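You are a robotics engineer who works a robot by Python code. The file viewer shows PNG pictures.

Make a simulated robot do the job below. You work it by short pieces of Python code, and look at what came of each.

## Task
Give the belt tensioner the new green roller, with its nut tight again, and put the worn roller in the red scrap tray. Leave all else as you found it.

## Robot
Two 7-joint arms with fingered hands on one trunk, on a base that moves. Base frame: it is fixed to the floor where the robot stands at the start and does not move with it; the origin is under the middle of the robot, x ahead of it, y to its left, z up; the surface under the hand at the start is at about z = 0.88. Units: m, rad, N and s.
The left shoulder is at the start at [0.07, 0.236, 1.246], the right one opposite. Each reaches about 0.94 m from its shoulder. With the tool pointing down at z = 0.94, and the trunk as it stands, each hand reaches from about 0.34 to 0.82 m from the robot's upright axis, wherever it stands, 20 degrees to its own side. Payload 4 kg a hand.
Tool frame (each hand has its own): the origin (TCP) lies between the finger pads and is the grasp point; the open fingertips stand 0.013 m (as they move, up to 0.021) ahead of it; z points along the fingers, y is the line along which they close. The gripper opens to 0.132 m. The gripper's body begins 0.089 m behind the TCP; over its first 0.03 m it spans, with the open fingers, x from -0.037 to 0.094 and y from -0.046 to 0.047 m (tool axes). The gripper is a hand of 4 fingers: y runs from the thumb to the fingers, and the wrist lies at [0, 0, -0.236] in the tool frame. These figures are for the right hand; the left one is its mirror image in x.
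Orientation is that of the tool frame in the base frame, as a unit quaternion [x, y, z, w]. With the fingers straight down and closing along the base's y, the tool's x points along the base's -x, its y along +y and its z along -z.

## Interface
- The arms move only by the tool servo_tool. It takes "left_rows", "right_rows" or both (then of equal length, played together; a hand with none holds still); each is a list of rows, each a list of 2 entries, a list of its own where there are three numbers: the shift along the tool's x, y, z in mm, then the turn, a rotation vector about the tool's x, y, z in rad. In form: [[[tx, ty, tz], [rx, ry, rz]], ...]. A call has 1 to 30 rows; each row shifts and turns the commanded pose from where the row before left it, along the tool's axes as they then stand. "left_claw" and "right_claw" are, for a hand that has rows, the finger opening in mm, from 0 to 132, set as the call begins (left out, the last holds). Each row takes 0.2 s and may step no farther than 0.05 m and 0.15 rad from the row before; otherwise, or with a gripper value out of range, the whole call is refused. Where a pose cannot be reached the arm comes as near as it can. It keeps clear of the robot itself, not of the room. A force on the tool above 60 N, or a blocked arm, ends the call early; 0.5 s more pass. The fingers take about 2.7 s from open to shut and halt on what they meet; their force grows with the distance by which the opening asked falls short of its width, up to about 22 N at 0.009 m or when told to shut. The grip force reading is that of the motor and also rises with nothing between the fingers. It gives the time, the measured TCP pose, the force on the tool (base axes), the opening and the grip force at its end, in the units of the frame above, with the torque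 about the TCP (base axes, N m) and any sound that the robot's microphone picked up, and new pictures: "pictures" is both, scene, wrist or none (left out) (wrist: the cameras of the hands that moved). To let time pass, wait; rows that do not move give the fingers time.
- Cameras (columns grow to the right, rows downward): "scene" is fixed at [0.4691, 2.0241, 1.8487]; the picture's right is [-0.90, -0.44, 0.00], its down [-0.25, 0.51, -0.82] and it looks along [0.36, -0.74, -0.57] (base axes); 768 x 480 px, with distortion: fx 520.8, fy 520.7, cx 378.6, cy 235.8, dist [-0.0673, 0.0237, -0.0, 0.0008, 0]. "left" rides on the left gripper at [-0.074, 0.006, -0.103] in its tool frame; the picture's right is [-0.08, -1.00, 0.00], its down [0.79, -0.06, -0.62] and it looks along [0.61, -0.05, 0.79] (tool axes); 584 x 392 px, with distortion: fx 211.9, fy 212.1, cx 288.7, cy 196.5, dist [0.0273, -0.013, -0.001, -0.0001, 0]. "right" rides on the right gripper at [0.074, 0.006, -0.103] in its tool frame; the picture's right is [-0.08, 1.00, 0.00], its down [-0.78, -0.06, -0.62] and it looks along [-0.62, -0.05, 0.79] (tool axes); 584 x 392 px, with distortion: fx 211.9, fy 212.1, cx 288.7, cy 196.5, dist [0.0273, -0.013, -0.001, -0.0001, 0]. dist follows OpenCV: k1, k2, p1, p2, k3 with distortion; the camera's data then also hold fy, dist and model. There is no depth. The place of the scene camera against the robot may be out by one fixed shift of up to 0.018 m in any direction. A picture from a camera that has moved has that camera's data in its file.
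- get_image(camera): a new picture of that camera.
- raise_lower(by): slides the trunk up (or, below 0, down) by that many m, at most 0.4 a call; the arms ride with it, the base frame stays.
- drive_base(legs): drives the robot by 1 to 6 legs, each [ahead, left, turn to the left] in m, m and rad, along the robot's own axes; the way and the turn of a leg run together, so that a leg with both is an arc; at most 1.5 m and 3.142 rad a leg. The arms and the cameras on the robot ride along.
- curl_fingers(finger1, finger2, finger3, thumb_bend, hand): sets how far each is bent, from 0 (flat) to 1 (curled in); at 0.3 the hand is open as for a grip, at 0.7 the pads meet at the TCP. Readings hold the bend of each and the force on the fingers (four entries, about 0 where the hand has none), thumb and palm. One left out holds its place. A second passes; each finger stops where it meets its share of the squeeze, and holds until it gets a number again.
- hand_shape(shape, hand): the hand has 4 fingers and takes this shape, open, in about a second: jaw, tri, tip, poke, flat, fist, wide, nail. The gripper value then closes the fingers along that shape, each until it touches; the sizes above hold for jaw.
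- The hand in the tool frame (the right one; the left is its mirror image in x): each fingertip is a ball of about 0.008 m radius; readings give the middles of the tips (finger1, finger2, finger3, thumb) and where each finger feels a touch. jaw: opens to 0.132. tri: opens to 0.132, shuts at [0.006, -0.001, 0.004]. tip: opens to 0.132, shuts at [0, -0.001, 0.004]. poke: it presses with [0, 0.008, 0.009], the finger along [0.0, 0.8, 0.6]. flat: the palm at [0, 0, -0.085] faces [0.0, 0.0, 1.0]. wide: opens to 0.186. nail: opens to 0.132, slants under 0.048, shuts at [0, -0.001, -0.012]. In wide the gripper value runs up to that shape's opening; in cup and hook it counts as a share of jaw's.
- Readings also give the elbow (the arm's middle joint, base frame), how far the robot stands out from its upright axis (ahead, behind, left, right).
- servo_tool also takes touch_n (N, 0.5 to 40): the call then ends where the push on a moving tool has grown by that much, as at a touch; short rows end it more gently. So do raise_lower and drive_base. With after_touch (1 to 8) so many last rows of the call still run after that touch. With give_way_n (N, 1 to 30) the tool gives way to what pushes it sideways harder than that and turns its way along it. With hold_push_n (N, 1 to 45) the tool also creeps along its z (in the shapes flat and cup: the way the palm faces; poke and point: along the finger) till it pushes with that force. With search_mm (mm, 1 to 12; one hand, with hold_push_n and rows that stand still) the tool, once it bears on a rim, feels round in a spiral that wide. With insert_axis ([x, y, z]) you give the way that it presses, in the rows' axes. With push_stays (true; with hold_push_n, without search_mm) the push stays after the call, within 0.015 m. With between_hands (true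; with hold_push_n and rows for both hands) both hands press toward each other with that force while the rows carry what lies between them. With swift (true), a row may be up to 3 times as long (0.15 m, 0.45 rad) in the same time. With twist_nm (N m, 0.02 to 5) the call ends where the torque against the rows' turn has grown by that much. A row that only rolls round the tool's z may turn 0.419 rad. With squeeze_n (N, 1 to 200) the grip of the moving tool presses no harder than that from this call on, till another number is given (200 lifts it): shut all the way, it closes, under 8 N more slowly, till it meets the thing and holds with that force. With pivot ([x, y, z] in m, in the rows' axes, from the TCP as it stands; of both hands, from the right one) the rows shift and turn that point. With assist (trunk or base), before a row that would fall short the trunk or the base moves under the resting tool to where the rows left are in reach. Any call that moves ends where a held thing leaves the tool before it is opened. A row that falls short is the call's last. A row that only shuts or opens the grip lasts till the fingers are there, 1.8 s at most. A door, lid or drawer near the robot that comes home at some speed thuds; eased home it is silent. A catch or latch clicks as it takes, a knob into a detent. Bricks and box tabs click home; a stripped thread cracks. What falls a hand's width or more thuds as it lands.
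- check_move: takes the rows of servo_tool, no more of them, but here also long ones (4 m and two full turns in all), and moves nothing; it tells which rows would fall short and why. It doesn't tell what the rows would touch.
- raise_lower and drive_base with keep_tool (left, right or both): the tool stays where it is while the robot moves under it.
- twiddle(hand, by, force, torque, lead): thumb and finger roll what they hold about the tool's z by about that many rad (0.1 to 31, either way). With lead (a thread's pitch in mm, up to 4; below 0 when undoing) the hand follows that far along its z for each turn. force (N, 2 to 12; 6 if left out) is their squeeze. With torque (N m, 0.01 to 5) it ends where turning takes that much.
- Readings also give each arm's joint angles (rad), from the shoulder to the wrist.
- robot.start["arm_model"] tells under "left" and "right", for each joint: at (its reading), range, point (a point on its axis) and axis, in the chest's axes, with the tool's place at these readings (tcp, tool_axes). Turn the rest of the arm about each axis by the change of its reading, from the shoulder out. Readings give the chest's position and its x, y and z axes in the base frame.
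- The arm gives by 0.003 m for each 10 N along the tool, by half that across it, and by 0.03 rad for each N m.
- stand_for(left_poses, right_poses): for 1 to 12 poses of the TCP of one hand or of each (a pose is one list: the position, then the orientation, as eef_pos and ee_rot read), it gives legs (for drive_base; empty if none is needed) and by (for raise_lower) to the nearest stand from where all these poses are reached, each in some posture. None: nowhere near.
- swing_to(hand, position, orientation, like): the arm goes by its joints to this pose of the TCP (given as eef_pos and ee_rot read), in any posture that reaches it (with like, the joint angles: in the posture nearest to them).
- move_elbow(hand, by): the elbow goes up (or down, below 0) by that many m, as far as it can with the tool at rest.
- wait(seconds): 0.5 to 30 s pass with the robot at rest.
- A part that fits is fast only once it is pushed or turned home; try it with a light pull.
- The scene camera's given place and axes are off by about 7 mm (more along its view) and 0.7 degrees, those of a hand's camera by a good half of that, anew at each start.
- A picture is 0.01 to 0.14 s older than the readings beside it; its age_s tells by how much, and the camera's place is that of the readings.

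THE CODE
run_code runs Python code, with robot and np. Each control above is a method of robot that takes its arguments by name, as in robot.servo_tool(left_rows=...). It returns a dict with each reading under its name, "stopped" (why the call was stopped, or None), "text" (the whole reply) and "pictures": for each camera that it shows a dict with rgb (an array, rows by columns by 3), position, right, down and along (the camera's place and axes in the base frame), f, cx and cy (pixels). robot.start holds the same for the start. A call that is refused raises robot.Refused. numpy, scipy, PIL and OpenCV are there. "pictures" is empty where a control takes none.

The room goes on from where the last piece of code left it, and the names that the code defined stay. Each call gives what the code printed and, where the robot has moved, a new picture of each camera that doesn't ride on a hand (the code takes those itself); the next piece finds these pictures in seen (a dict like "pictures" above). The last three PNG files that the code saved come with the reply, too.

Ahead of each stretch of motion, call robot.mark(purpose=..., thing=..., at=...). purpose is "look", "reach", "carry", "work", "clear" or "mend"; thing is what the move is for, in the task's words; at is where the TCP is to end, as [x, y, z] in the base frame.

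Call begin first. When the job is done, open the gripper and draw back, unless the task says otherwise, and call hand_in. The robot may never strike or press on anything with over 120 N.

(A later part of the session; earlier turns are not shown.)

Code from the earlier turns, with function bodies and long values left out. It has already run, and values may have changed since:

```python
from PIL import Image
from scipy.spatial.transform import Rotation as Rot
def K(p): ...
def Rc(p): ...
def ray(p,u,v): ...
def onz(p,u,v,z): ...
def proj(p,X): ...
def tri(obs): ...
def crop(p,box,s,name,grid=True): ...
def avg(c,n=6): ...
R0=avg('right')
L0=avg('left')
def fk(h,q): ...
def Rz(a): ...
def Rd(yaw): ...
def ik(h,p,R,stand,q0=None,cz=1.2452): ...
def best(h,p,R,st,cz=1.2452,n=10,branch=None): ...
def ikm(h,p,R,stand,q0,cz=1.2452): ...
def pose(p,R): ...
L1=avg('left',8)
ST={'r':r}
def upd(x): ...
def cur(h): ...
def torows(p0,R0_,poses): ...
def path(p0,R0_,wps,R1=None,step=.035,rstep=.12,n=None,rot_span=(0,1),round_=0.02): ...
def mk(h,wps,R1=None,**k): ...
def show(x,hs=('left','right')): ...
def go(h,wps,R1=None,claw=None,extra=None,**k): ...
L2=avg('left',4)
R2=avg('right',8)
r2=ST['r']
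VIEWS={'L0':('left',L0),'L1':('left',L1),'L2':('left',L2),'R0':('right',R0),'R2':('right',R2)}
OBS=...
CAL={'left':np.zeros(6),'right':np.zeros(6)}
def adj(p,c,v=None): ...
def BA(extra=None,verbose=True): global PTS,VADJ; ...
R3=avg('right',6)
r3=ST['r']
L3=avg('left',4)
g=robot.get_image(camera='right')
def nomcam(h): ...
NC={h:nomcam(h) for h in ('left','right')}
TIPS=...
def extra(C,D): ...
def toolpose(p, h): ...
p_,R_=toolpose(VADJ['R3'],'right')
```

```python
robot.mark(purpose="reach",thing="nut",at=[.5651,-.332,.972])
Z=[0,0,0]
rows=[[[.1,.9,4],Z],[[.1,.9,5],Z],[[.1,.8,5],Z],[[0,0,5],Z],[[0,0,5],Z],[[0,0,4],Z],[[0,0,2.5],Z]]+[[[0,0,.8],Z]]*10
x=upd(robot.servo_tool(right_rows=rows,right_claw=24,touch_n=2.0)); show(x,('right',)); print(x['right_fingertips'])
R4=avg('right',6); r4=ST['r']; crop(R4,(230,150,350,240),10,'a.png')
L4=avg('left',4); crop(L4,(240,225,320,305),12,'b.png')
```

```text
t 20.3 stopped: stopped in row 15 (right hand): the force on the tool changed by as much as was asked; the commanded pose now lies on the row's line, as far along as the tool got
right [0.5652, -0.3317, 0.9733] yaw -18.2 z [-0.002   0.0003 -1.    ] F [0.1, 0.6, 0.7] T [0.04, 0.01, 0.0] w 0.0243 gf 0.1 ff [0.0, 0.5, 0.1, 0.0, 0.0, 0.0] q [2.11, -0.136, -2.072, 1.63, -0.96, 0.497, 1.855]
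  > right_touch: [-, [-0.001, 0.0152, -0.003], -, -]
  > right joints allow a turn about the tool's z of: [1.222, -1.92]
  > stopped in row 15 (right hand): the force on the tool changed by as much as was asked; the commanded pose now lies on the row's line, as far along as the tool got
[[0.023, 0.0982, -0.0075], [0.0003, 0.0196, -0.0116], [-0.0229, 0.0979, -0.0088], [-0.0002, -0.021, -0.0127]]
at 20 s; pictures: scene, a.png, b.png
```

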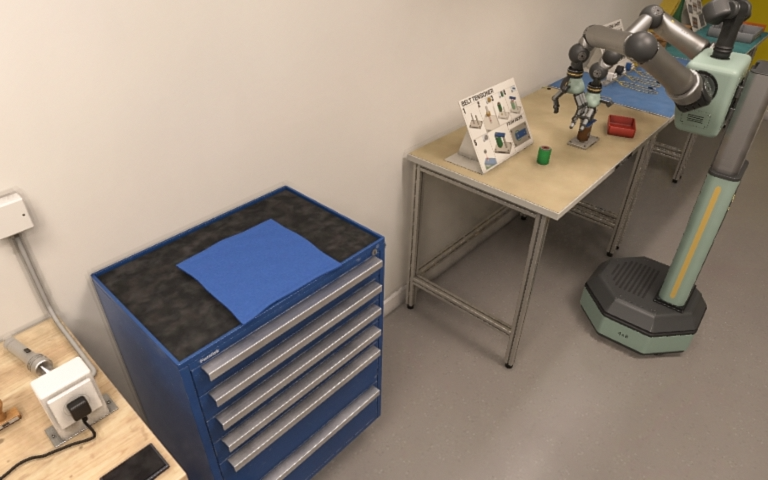

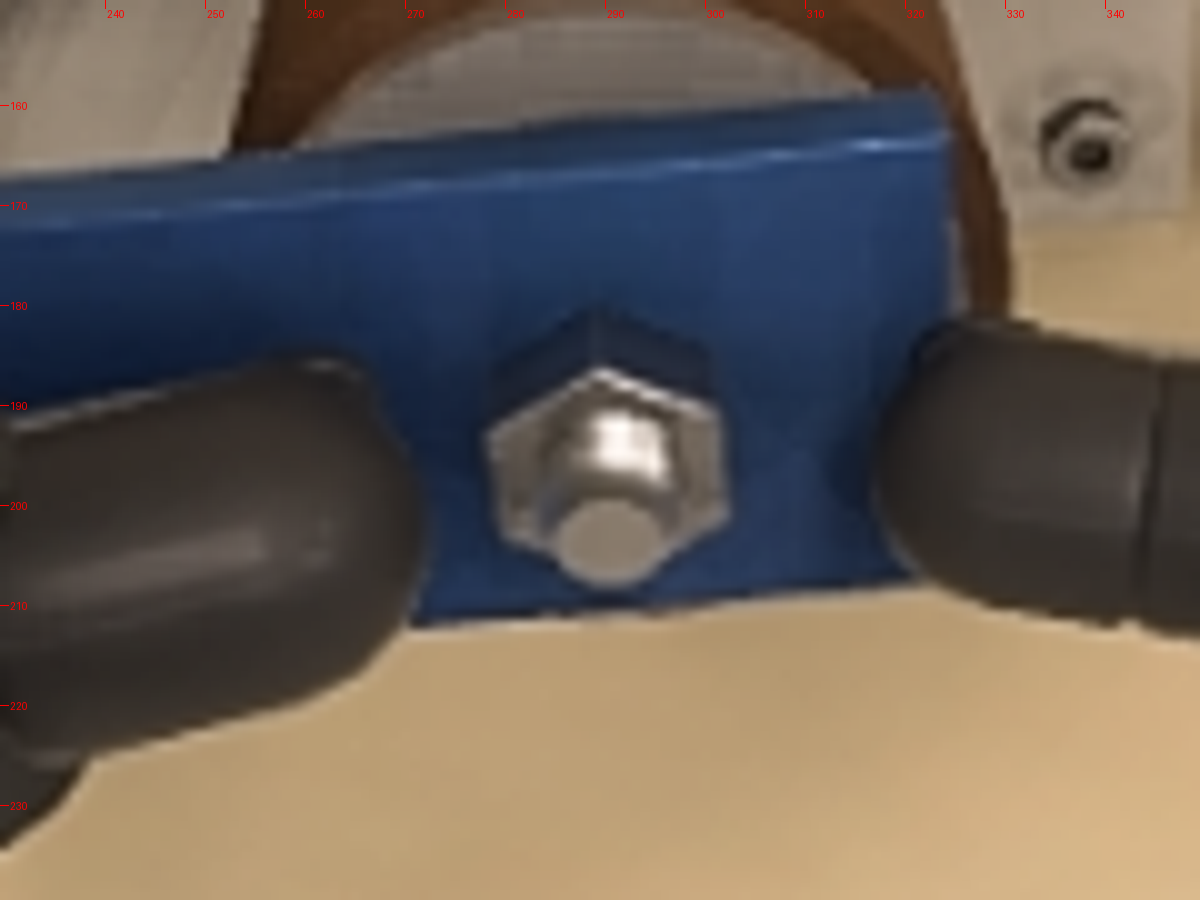

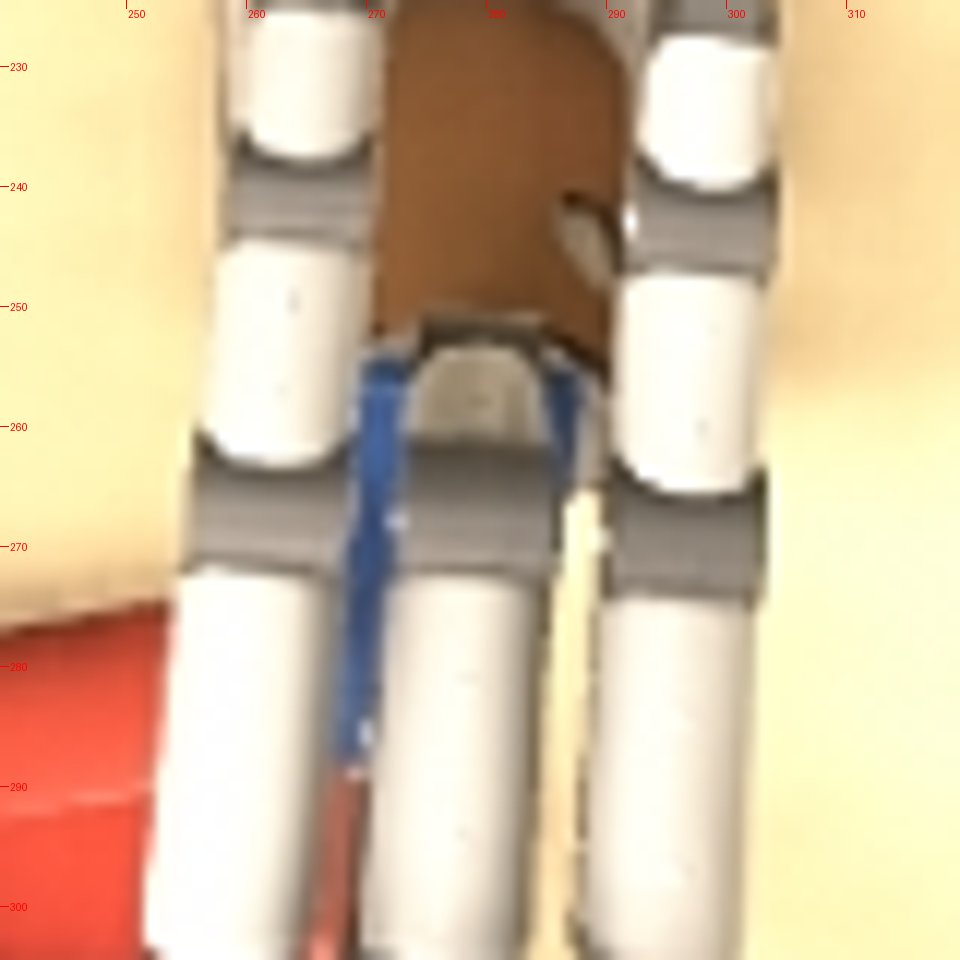

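```python
robot.mark(purpose="work",thing="nut",at=[.5652,-.3317,.974])
x=upd(robot.twiddle(hand='right',by=-2.6,force=10,torque=1.0,lead=-1.25)); show(x,('right',)); print(x['right_fingertips'])
R5=avg('right',6); crop(R5,(230,150,350,240),10,'a.png')
```

```text
t 42.5 stopped: None
right [0.5646, -0.3328, 0.9784] yaw 11.6 z [-0.008  -0.0008 -1.    ] F [-0.7, -0.3, -1.1] T [0.03, -0.05, 0.0] w 0.0134 gf 0.0 ff [0.0, 0.0, 0.0, 0.1, 0.0, 0.0] q [1.85, -0.059, -1.758, 1.546, -1.375, 0.286, 1.159]
  > left_mean force: [-0.09, -0.23, -0.09]
  > right_mean force: [-0.29, -0.1, 0.54]
  > fingers rolled: -2.601
  > strokes: 3
[[0.0227, 0.1019, -0.0124], [-0.0006, 0.0152, -0.0113], [-0.0236, 0.1029, -0.0113], [-0.0006, -0.0169, -0.0124]]
at 43 s; pictures: scene, a.png
```

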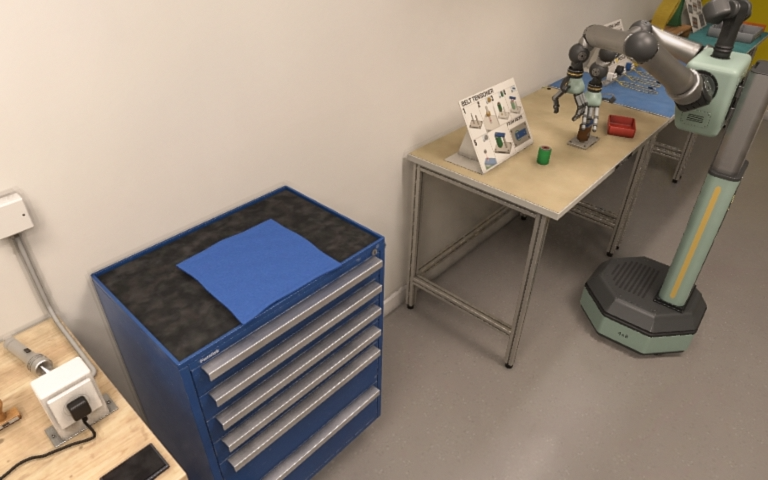

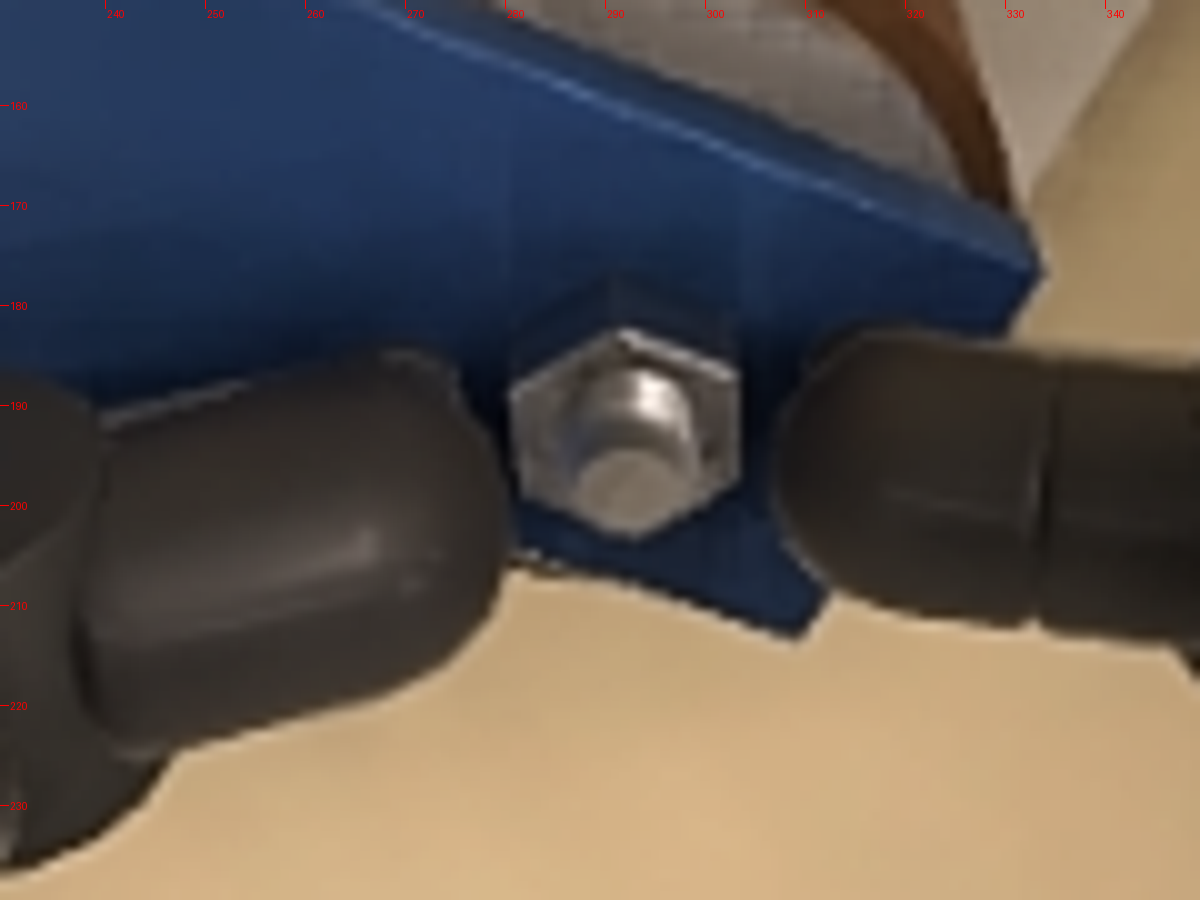

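```python
CC={h:adj(NC[h],CAL[h]) for h in NC}
def intool(h,u,v,z): return onz(CC[h],u,v,z)
for nm,(u,v),zs in [('R4 nut',(290.1,196.2),(-.008,-.009,-.010)),('R4 stud',(290.4,203.8),(-.015,-.016,-.017)),('R5 nut',(292,192.7),(-.004,-.005,-.006)),('R5 stud',(292.5,198.7),(-.010,-.011,-.012))]:
    print(nm,[intool('right',u,v,z) for z in zs])
for p in (R4,R5):
    q=adj(p,CAL['right']); print(toolpose(q,'right')[0],proj(q,PTS['stud']),proj(q,PTS['nut']))
crop(R5,(0,0,584,392),2.5,'r.png')
```

```text
R4 nut [array([ 0.0002, -0.0013, -0.008 ]), array([ 0.001 , -0.0012, -0.009 ]), array([ 0.0017, -0.0012, -0.01  ])]
R4 stud [array([ 0.0004, -0.0011, -0.015 ]), array([ 0.0013, -0.0011, -0.016 ]), array([ 0.0021, -0.001 , -0.017 ])]
R5 nut [array([-0.0004, -0.0002, -0.004 ]), array([ 0.0003, -0.0002, -0.005 ]), array([ 0.0011, -0.0001, -0.006 ])]
R5 stud [array([-0.0001,  0.    , -0.01  ]), array([ 0.0007,  0.0001, -0.011 ]), array([ 0.0015,  0.0001, -0.012 ])]
[ 0.566 -0.333  0.975] [[291.4256 199.8261]] [[291.2962 192.5744]]
[ 0.5652 -0.3344  0.9786] [[294.9294 196.7835]] [[294.64   189.9071]]
at 43 s; pictures: r.png
```

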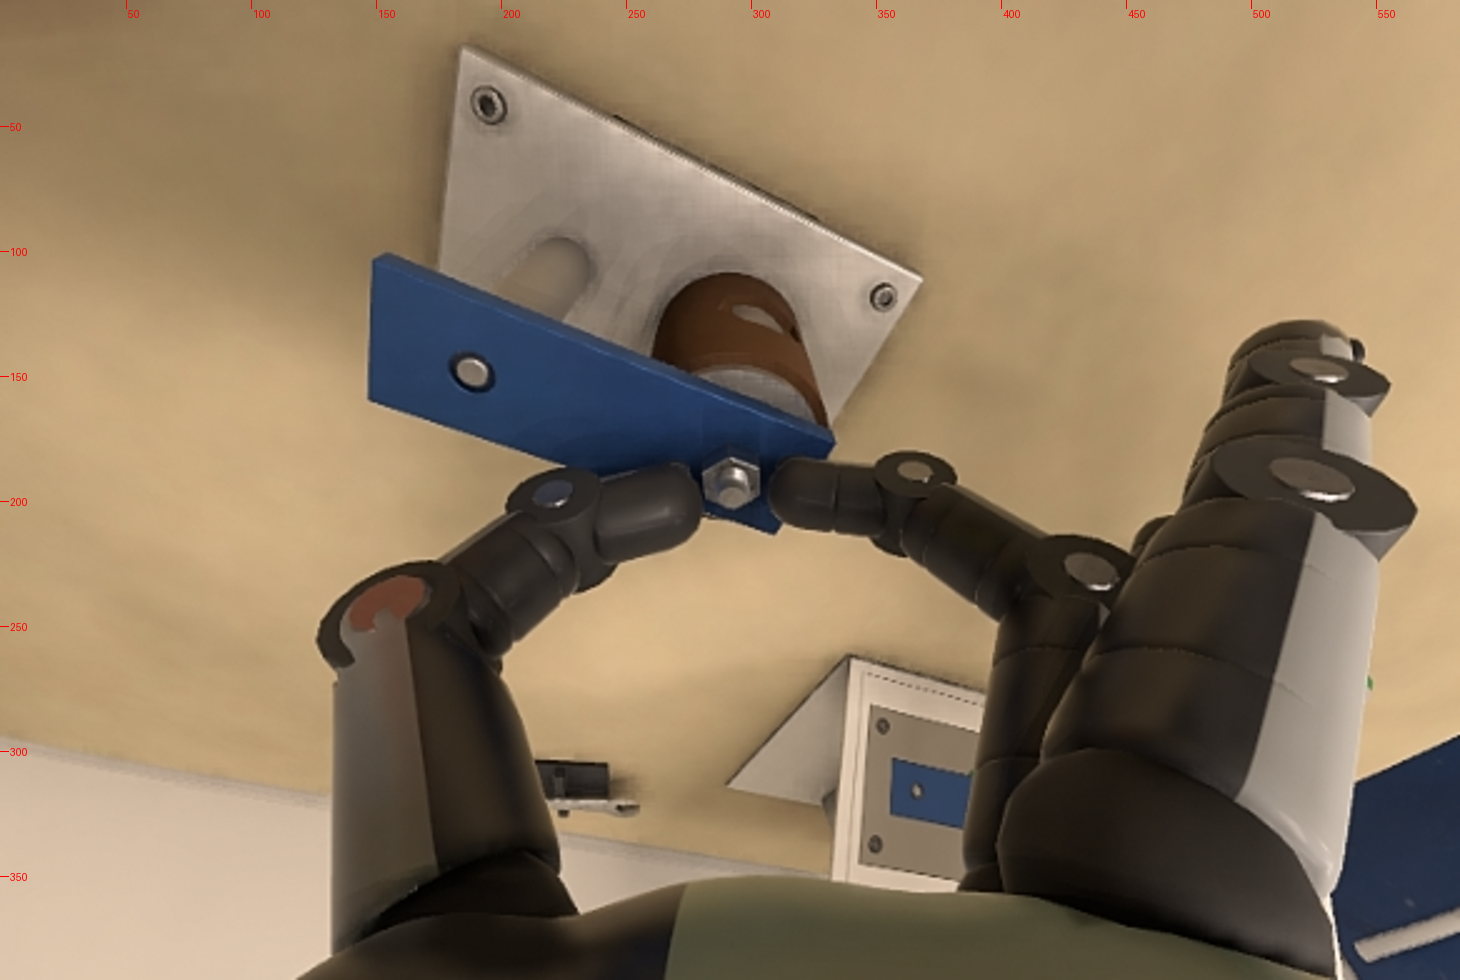

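```python
robot.mark(purpose="work",thing="nut",at=[.565,-.333,.978])
x=upd(robot.servo_tool(right_rows=[[[0,.4,.5],Z],[[.2,.3,1.5],Z],[[.2,0,1.5],Z]],right_claw=18)); show(x,('right',))
x=upd(robot.twiddle(hand='right',by=-14,force=6,lead=-1.25)); show(x,('right',)); print(x['right_fingertips'])
R6=avg('right',6); crop(R6,(230,150,350,240),10,'a.png')
```

```text
t 43.7 stopped: None
right [0.5634, -0.3315, 0.9755] yaw 11.6 z [-0.006  -0.0006 -1.    ] F [0.7, 0.2, 0.0] T [-0.06, 0.02, 0.0] w 0.0164 gf 0.0 ff [0.1, 0.0, 0.1, 0.1, 0.0, 0.0] q [1.895, -0.073, -1.824, 1.562, -1.299, 0.33, 1.189]
  > right joints allow a turn about the tool's z of: [1.745, -3.84]
t 109.2 stopped: the grip shut on nothing
right [0.5628, -0.3343, 0.9836] yaw 93.1 z [-0.0358  0.0146 -0.9993] F [-0.2, 0.3, -0.2] T [-0.01, 0.03, 0.01] w 0.0005 gf 6.2 ff [0.1, 6.1, 0.0, 0.0, 5.0, 0.1] q [1.88, -0.058, -1.787, 1.538, -1.34, 0.349, -0.274]
  > left_mean force: [0.08, 0.04, -0.09]
  > right_mean force: [-0.63, -0.32, 0.7]
  > right_touch: [-, [0.001, 0.0027, -0.0042], -, [-0.0009, -0.0045, -0.0027]]
  > fingers rolled: -7.61
  > strokes: 7
  > stopped: the grip shut on nothing
[[0.023, 0.0786, 0.0025], [0.0005, 0.0084, -0.0093], [-0.0224, 0.0794, 0.0032], [-0.0008, -0.0112, -0.0115]]
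at 109 s; pictures: scene, a.png
```

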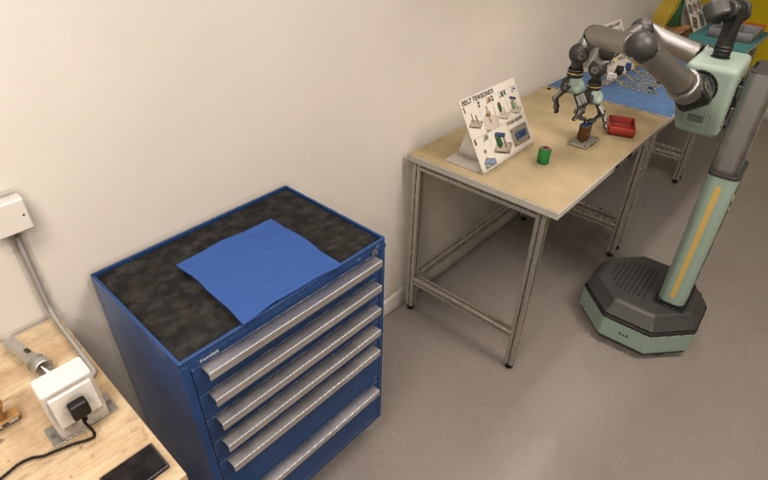

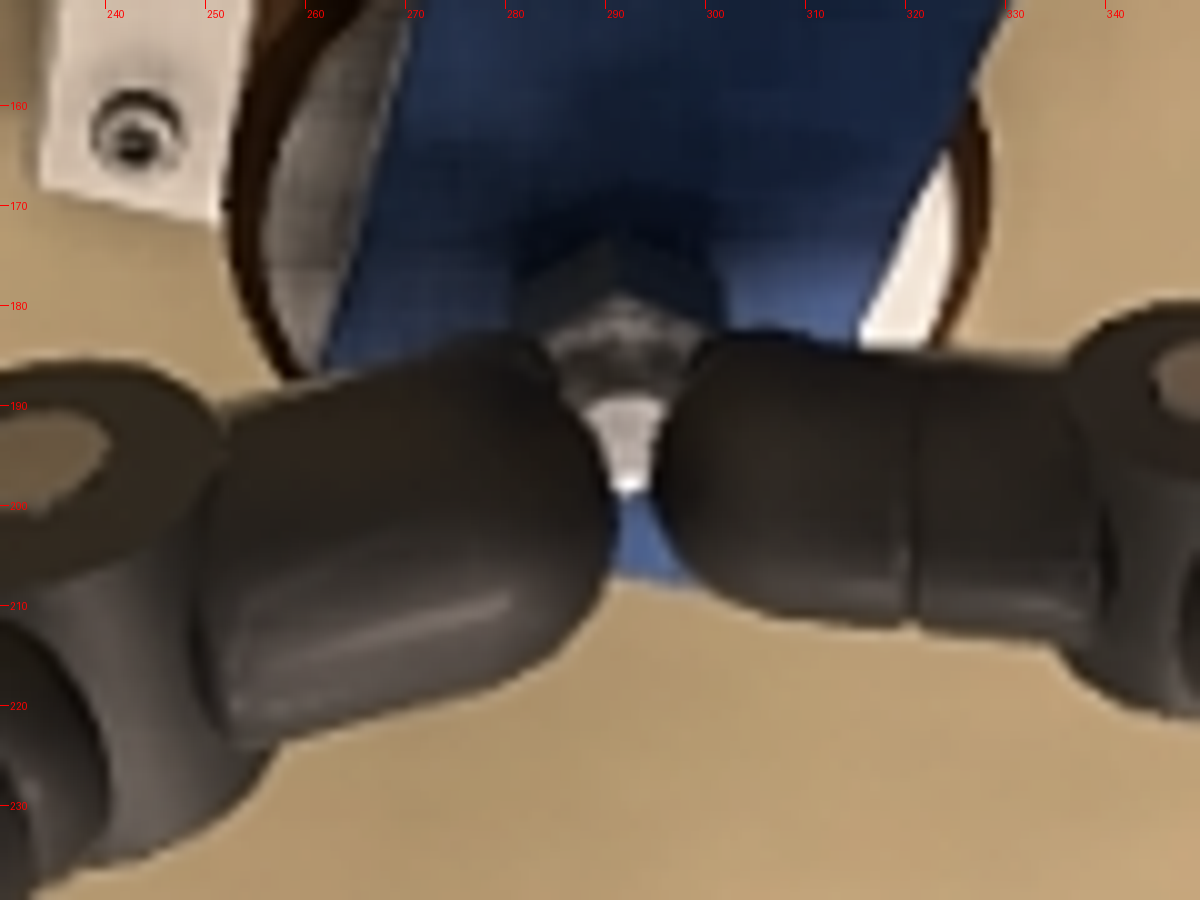

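```python
STUD=np.array([.5643,-.333])
def rolls(ang,dz=0,mx=.41):
    n=int(np.ceil(abs(ang)/mx)); return [[[0,0,float(dz/n)],[0,0,float(ang/n)]] for i in range(n)]
def yawof(h):
    R=cur(h)[1]; return np.arctan2(-R[1,0],-R[0,0])
p,R=cur('right'); y0=yawof('right')
rows=[[Z,Z]]+torows(p,R,[(np.array([STUD[0],STUD[1],p[2]-.001]),Rd(y0))])+rolls(y0-np.radians(-27),dz=(p[2]-.001-.9755)*1000)
print(rows)
robot.mark(purpose="mend",thing="nut",at=[.5643,-.333,.9755])
try:
    x=upd(robot.servo_tool(right_rows=rows,right_claw=21,squeeze_n=10)); show(x,('right',)); print(x['right_fingertips'])
except robot.Refused as e: print('refused',e)
R7=avg('right',6); crop(R7,(230,150,350,240),10,'a.png')
```

```text
[[[0, 0, 0], [0, 0, 0]], [[-1.1990406416534074, -1.6037339731724412, 0.9645407627239039], [0.03492739749716417, 0.016526691215750462, 0.00028865307416801194]], [[0, 0, 1.1833333333333325], [0, 0, 0.34948903717982366]], [[0, 0, 1.1833333333333325], [0, 0, 0.34948903717982366]], [[0, 0, 1.1833333333333325], [0, 0, 0.34948903717982366]], [[0, 0, 1.1833333333333325], [0, 0, 0.34948903717982366]], [[0, 0, 1.1833333333333325], [0, 0, 0.34948903717982366]], [[0, 0, 1.1833333333333325], [0, 0, 0.34948903717982366]]]
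t 112.5 stopped: None
right [0.5657, -0.3327, 0.9742] yaw -27.4 z [-0.0005 -0.0019 -1.    ] F [0.8, 0.5, 0.6] T [0.01, 0.0, -0.02] w 0.0208 gf 0.0 ff [0.0, 0.2, 0.0, 0.0, 0.1, 0.0] q [1.937, -0.08, -1.871, 1.576, -1.239, 0.36, 1.894]
  > right joints allow a turn about the tool's z of: [1.222, -3.491]
[[0.0239, 0.1031, -0.0118], [-0.0001, 0.0182, -0.01], [-0.0234, 0.1023, -0.011], [0.0004, -0.0214, -0.0118]]
at 113 s; pictures: scene, a.png
```

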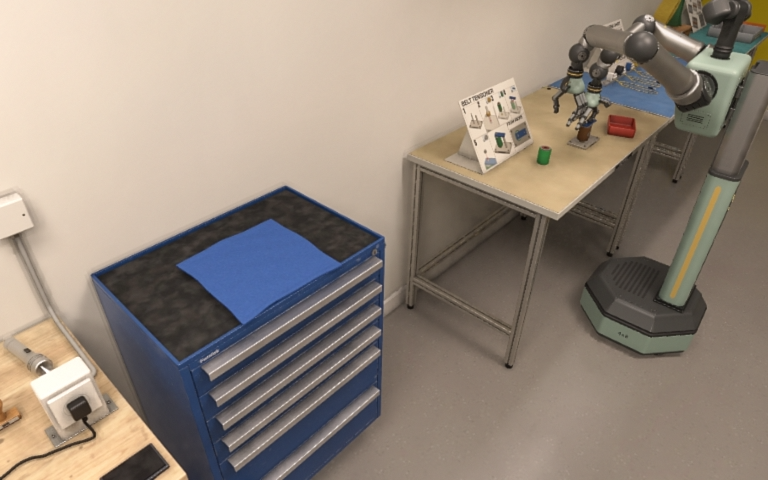

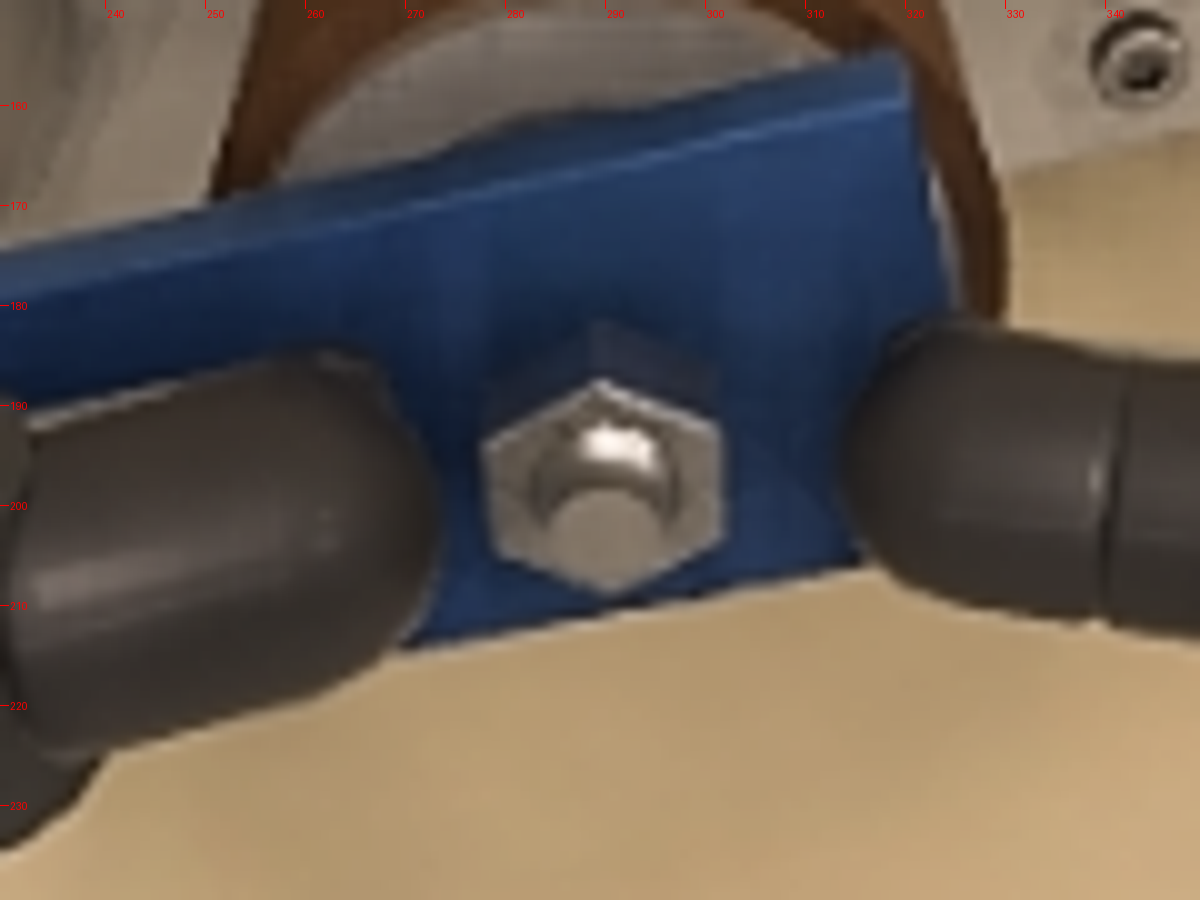

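```python
robot.mark(purpose="work",thing="nut",at=[.5643,-.333,.976])
x=upd(robot.servo_tool(right_rows=[[[.6,-.9,-.6],Z],[Z,Z]]+rolls(-np.radians(132),dz=-.46),right_claw=0,squeeze_n=8)); show(x,('right',)); print(x['right_fingertips'])
R8=avg('right',3); crop(R8,(230,150,350,240),10,'a.png')
x=upd(robot.servo_tool(right_rows=[[Z,Z]]+rolls(np.pi),right_claw=21)); show(x,('right',)); print(x['right_fingertips'])
R9=avg('right',3); crop(R9,(230,150,350,240),10,'b.png')
```

```text
t 114.8 stopped: None
right [0.5623, -0.3341, 0.9755] yaw 105.1 z [ 0.0036  0.0048 -1.    ] F [-1.5, -0.9, 0.2] T [0.03, -0.04, -0.02] w 0.0084 gf 7.7 ff [0.0, 8.5, 0.0, 0.0, 4.7, 0.0] q [2.199, -0.173, -2.175, 1.667, -0.792, 0.543, -0.211]
  > right_touch: [-, [0.0019, 0.0064, -0.009], -, [-0.0008, -0.0081, -0.0103]]
  > right joints allow a turn about the tool's z of: [3.491, -1.222]
[[0.0228, 0.0811, 0.0025], [0.0001, 0.0114, -0.0105], [-0.0233, 0.0857, 0.0], [0.0001, -0.015, -0.0124]]
t 117.9 stopped: None
right [0.566, -0.3335, 0.9763] yaw -75.5 z [ 0.0035 -0.0053 -1.    ] F [1.2, -0.7, 0.5] T [0.01, 0.0, 0.0] w 0.0213 gf 0.1 ff [0.0, 0.1, 0.1, 0.0, 0.0, 0.1] q [1.916, -0.075, -1.847, 1.573, -1.272, 0.337, 2.719]
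  > right joints allow a turn about the tool's z of: [0.349, -3.665]
[[0.0227, 0.1026, -0.0114], [-0.0003, 0.0185, -0.0111], [-0.023, 0.1026, -0.0116], [-0.0001, -0.0197, -0.012]]
at 118 s; pictures: scene, a.png, b.png
```

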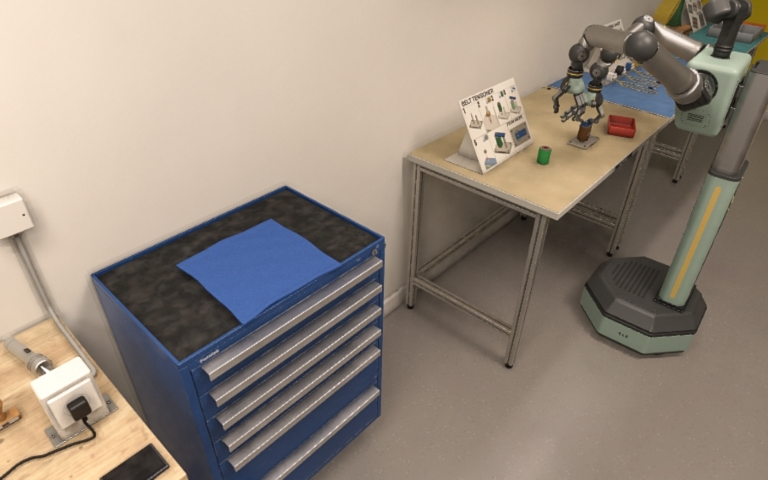

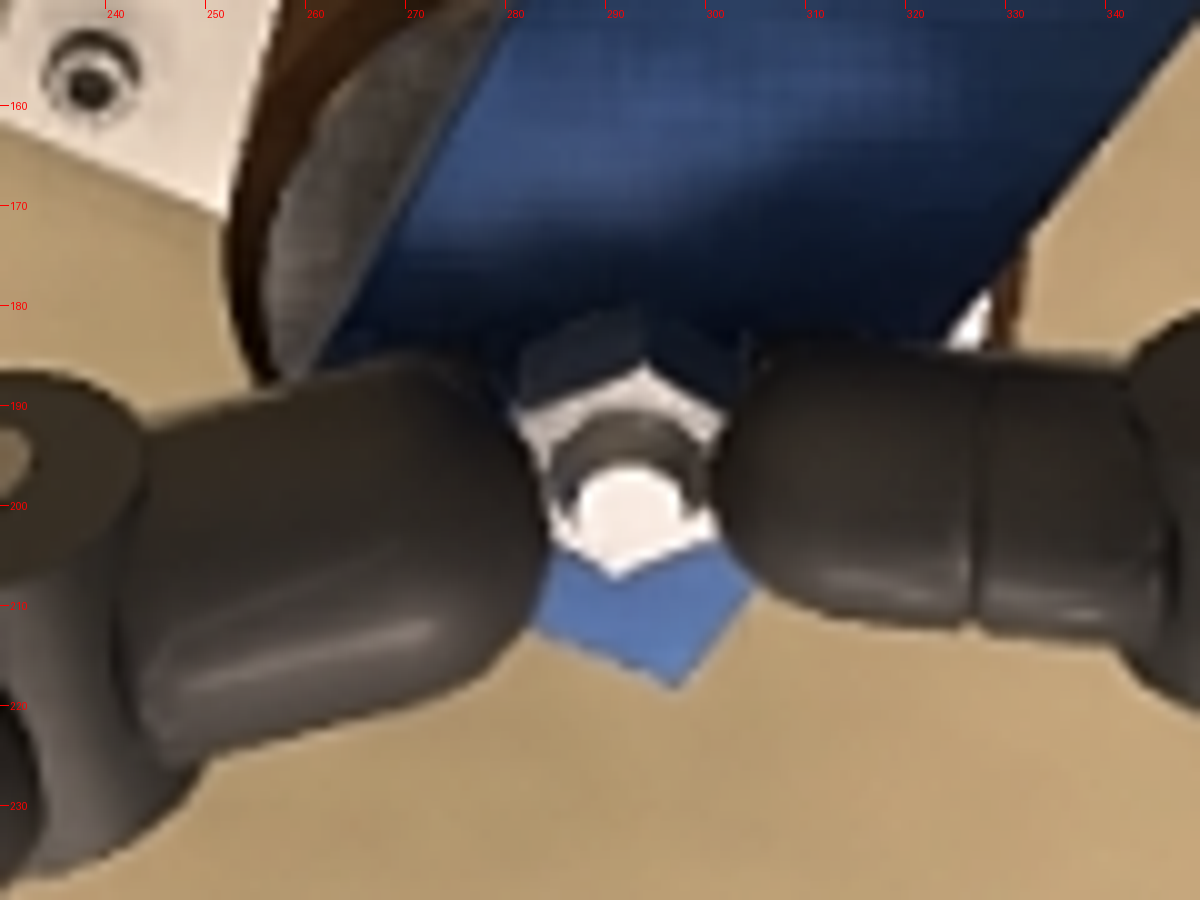

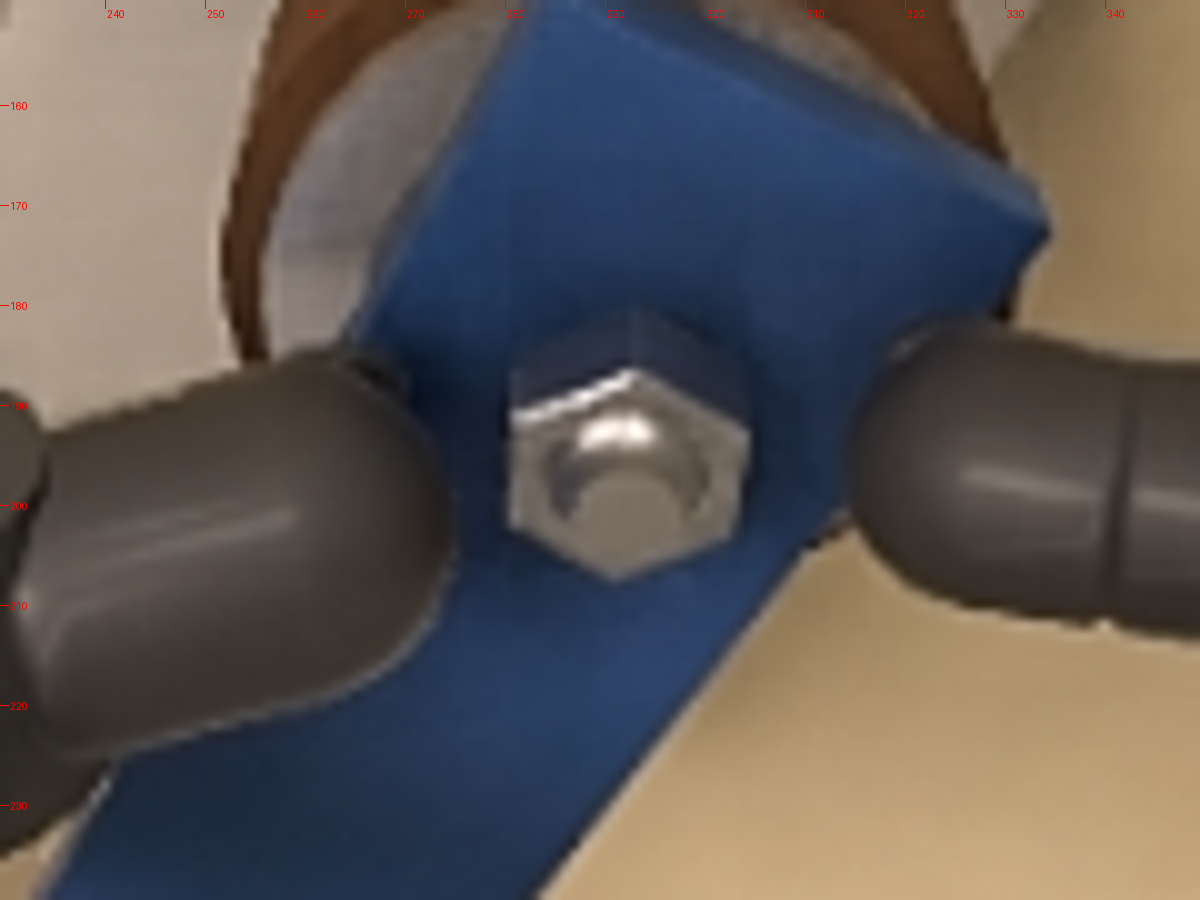

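```python
def brief(x,h='right'):
    R=Rot.from_quat(x[h+'_ee_rot']).as_matrix()
    print(x['t'],x['stopped'],x[h+'_eef_pos'],'yaw %.0f'%np.degrees(np.arctan2(-R[1,0],-R[0,0])),'F',x[h+'_wrist_force'],'Tz',x[h+'_torque'][2],'w',x[h+'_grip_width'],x[h+'_finger forces'],x.get(h+'_touch'),[l for l in x['text'].split('\n') if 'sound' in l or 'heard' in l])
robot.mark(purpose="work",thing="nut",at=[.5643,-.333,.977])
ims=[]
for i in range(7):
    x=upd(robot.servo_tool(right_rows=[[Z,Z]]+rolls(-np.pi,dz=-.625),right_claw=0,squeeze_n=7)); brief(x)
    if x['stopped']: break
    x=upd(robot.servo_tool(right_rows=[[Z,Z]]+rolls(np.pi,dz=.6),right_claw=21)); brief(x)
    if x['stopped']: break
    ims.append(avg('right',2)['rgb'][170:230,260:325])
R10=avg('right',4); crop(R10,(230,150,350,240),10,'a.png')
m=np.concatenate(ims+[ims[-1]*0]*(8-len(ims)),1); m=np.concatenate([m[:,:260],m[:,260:]],0)
Image.fromarray(m).resize((1300,600),Image.BICUBIC).save('b.png')
```

```text
120.9 None [0.5646, -0.3334, 0.9771] yaw 105 F [-4.2, -2.6, 2.9] Tz 0.0 w 0.0081 [0.0, 8.0, 0.0, 0.0, 3.9, 0.1] [None, [0.0024, 0.0058, -0.0071], None, [-0.0015, -0.0068, -0.0094]] []
124.8 None [0.5657, -0.3338, 0.9738] yaw -75 F [0.1, 0.8, -0.1] Tz 0.01 w 0.0212 [0.0, 0.1, 0.1, 0.0, 0.0, 0.1] None []
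127.5 None [0.5637, -0.3339, 0.9768] yaw 105 F [-2.9, -2.1, 0.6] Tz 0.03 w 0.0084 [0.0, 7.8, 0.1, 0.0, 4.7, 0.0] [None, [0.0009, 0.0059, -0.0111], None, [-0.0008, -0.0072, -0.0108]] []
130.8 None [0.5639, -0.3337, 0.9767] yaw -75 F [-0.4, 0.8, -0.4] Tz 0.0 w 0.022 [0.0, 0.0, 0.0, 0.0, 0.1, 0.1] None []
133.4 None [0.5637, -0.334, 0.9773] yaw 105 F [-0.9, -2.1, 0.1] Tz 0.01 w 0.0085 [0.1, 6.0, 0.0, 0.0, 4.4, 0.0] [None, [0.0008, 0.0053, -0.0105], None, [-0.001, -0.0065, -0.0104]] []
136.5 None [0.5658, -0.3334, 0.9751] yaw -75 F [-0.1, 0.6, 0.0] Tz 0.0 w 0.0213 [0.0, 0.1, 0.0, 0.1, 0.0, 0.0] None []
139.2 None [0.5648, -0.3346, 0.9774] yaw 105 F [-1.6, -1.2, 0.7] Tz -0.01 w 0.0087 [0.0, 6.9, 0.0, 0.1, 4.3, 0.1] [None, [0.0011, 0.0063, -0.0109], None, [-0.0005, -0.0068, -0.0124]] []
142.4 None [0.5643, -0.3336, 0.9755] yaw -75 F [0.7, -0.1, 0.1] Tz -0.02 w 0.0211 [0.0, 0.0, 0.1, 0.1, 0.1, 0.0] None []
145.1 None [0.5633, -0.3354, 0.9756] yaw 105 F [-2.3, -1.4, -0.4] Tz 0.0 w 0.0096 [0.0, 6.3, 0.0, 0.0, 4.0, 0.0] [None, [0.0005, 0.0059, -0.0112], None, [-0.0007, -0.0062, -0.0129]] []
148.2 None [0.5653, -0.3325, 0.9762] yaw -75 F [0.3, 0.3, 0.2] Tz 0.02 w 0.0204 [0.1, 0.0, 0.0, 0.0, 0.0, 0.0] None []
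151.1 None [0.5628, -0.3339, 0.9766] yaw 105 F [-1.2, -1.3, 0.1] Tz 0.0 w 0.0093 [0.0, 6.2, 0.0, 0.0, 4.6, 0.1] [None, [-0.0005, 0.0057, -0.0113], None, [-0.001, -0.0064, -0.0132]] []
154.3 None [0.566, -0.3322, 0.9755] yaw -76 F [0.1, 0.3, 0.3] Tz -0.02 w 0.02 [0.0, 0.0, 0.0, 0.1, 0.1, 0.0] None []
157.2 None [0.5638, -0.3351, 0.9772] yaw 105 F [-0.4, -3.4, 0.0] Tz 0.02 w 0.008 [0.0, 6.7, 0.0, 0.0, 4.9, 0.1] [None, [-0.0009, 0.0066, -0.011], None, [0.0004, -0.0069, -0.0138]] []
160.4 None [0.5651, -0.3341, 0.9764] yaw -75 F [-0.4, 1.4, 0.1] Tz -0.03 w 0.0219 [0.1, 0.0, 0.0, 0.0, 0.0, 0.0] None []
at 160 s; pictures: scene, a.png, b.png
```

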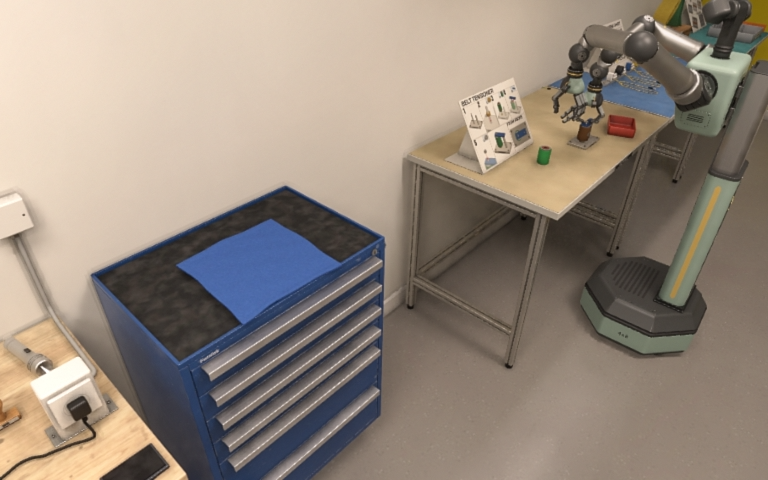

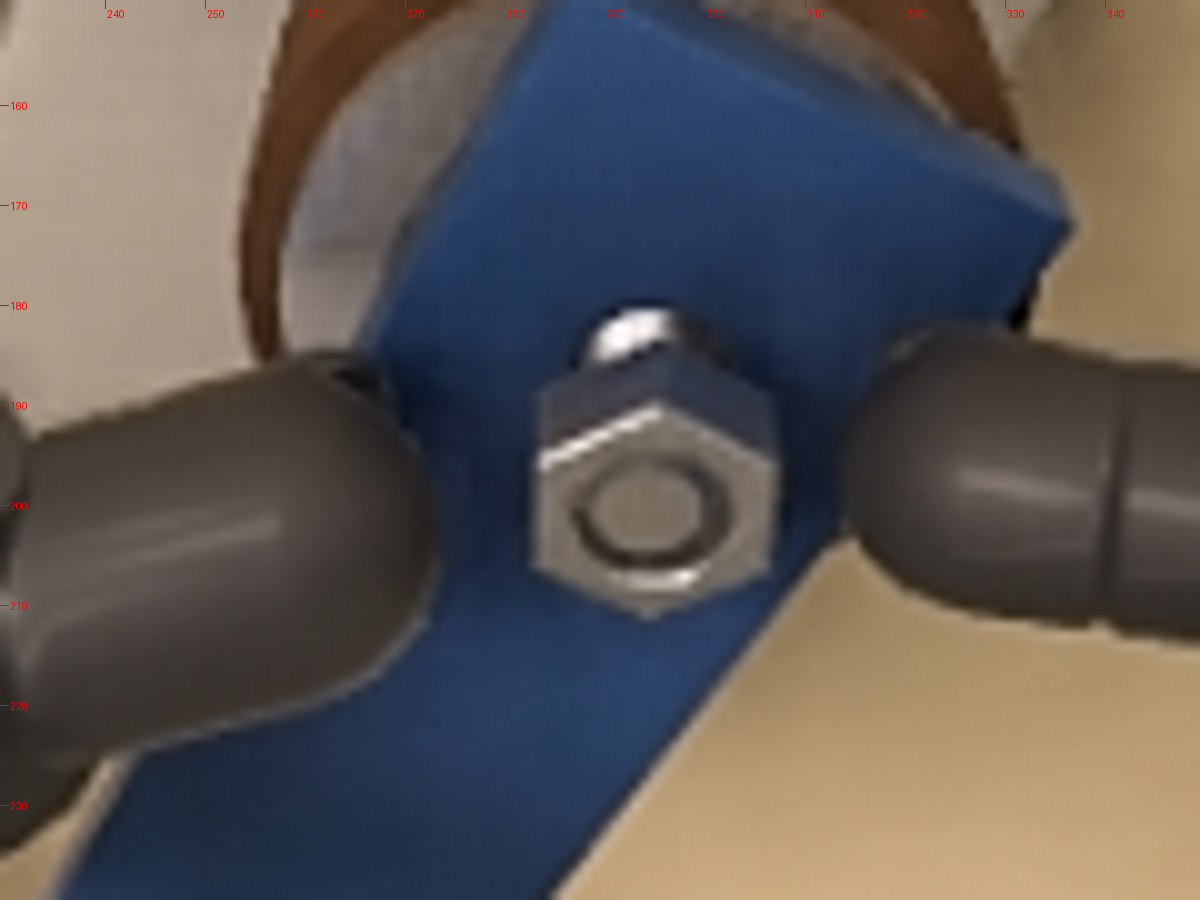

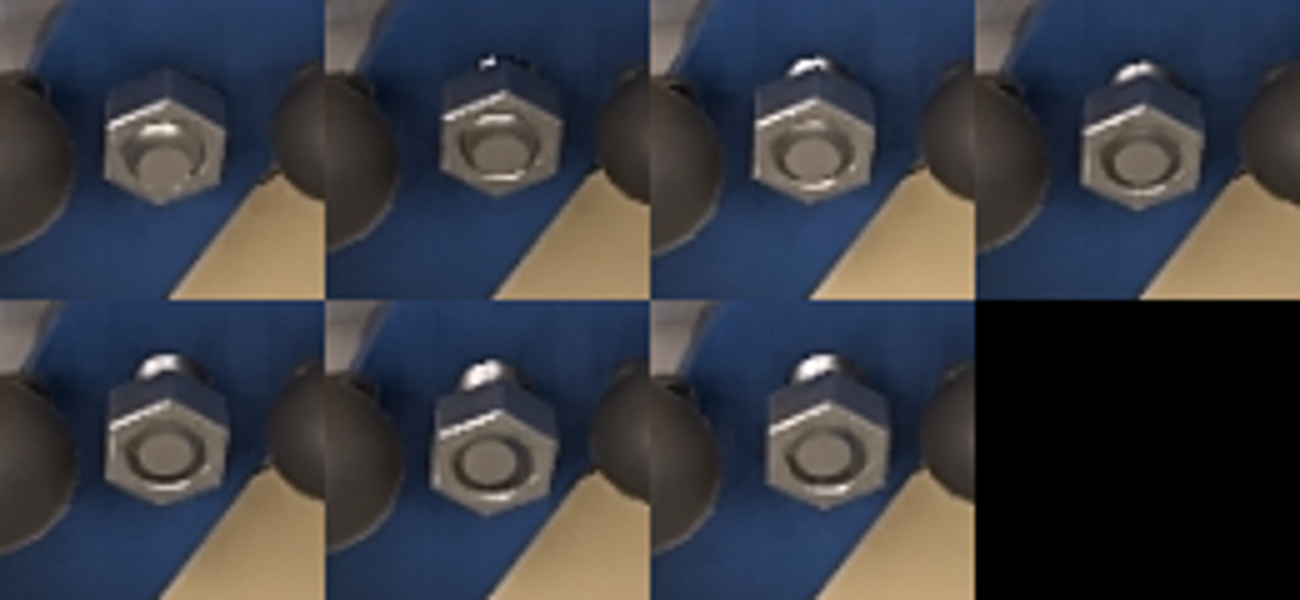

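```python
robot.mark(purpose="work",thing="nut",at=[.5643,-.333,.979])
for i in range(3):
    x=upd(robot.servo_tool(right_rows=[[Z,Z]]+rolls(-np.pi,dz=-.625),right_claw=0,squeeze_n=7)); brief(x)
    x=upd(robot.servo_tool(right_rows=[[Z,Z]]+rolls(np.pi,dz=.55),right_claw=21)); brief(x)
Ra=avg('right',3); crop(Ra,(250,160,340,230),10,'a.png')
x=upd(robot.servo_tool(right_rows=[[Z,Z]]+rolls(-np.pi,dz=-.625)+[[[0,0,-1.8],Z],[Z,Z],[Z,Z],[Z,Z]],right_claw=0,squeeze_n=8)); brief(x); print(x.get('right_mean force'))
Rb=avg('right',3); crop(Rb,(250,160,340,230),10,'b.png')
```

```text
163.6 None [0.5647, -0.3336, 0.9767] yaw 105 F [-1.5, -1.4, 1.0] Tz -0.01 w 0.0087 [0.1, 6.6, 0.1, 0.0, 5.1, 0.1] [None, [0.0003, 0.006, -0.0109], None, [-0.0002, -0.0067, -0.0128]] []
166.8 None [0.5655, -0.3339, 0.9769] yaw -75 F [-0.8, 0.2, 0.6] Tz 0.0 w 0.0214 [0.1, 0.0, 0.0, 0.0, 0.0, 0.0] None []
169.8 None [0.5644, -0.3328, 0.9763] yaw 105 F [-1.8, -1.3, 0.1] Tz 0.03 w 0.0094 [0.0, 6.1, 0.0, 0.0, 4.7, 0.1] [None, [-0.0008, 0.0063, -0.0104], None, [0.0002, -0.0076, -0.013]] []
173.1 None [0.5655, -0.3332, 0.9751] yaw -75 F [-0.1, 0.3, -0.9] Tz -0.01 w 0.0209 [0.0, 0.0, 0.0, 0.0, 0.1, 0.0] None []
175.9 None [0.5642, -0.3349, 0.9768] yaw 105 F [-1.9, -2.2, 0.6] Tz -0.01 w 0.0091 [0.1, 6.2, 0.0, 0.1, 4.7, 0.0] [None, [0.0004, 0.0055, -0.0108], None, [-0.0007, -0.0068, -0.0126]] []
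179.1 None [0.5653, -0.3322, 0.9746] yaw -75 F [-0.6, 0.2, 0.4] Tz -0.04 w 0.0219 [0.1, 0.1, 0.0, 0.0, 0.0, 0.0] None []
182.2 None [0.5637, -0.3317, 0.9764] yaw 105 F [-2.3, -0.6, -1.0] Tz -0.01 w 0.0082 [0.1, 7.0, 0.0, 0.1, 5.2, 0.0] [None, [0.0005, 0.0065, -0.0113], None, [0.0009, -0.0065, -0.013]] []
[-1.8, -0.8, -0.66]
at 182 s; pictures: scene, a.png, b.png
```

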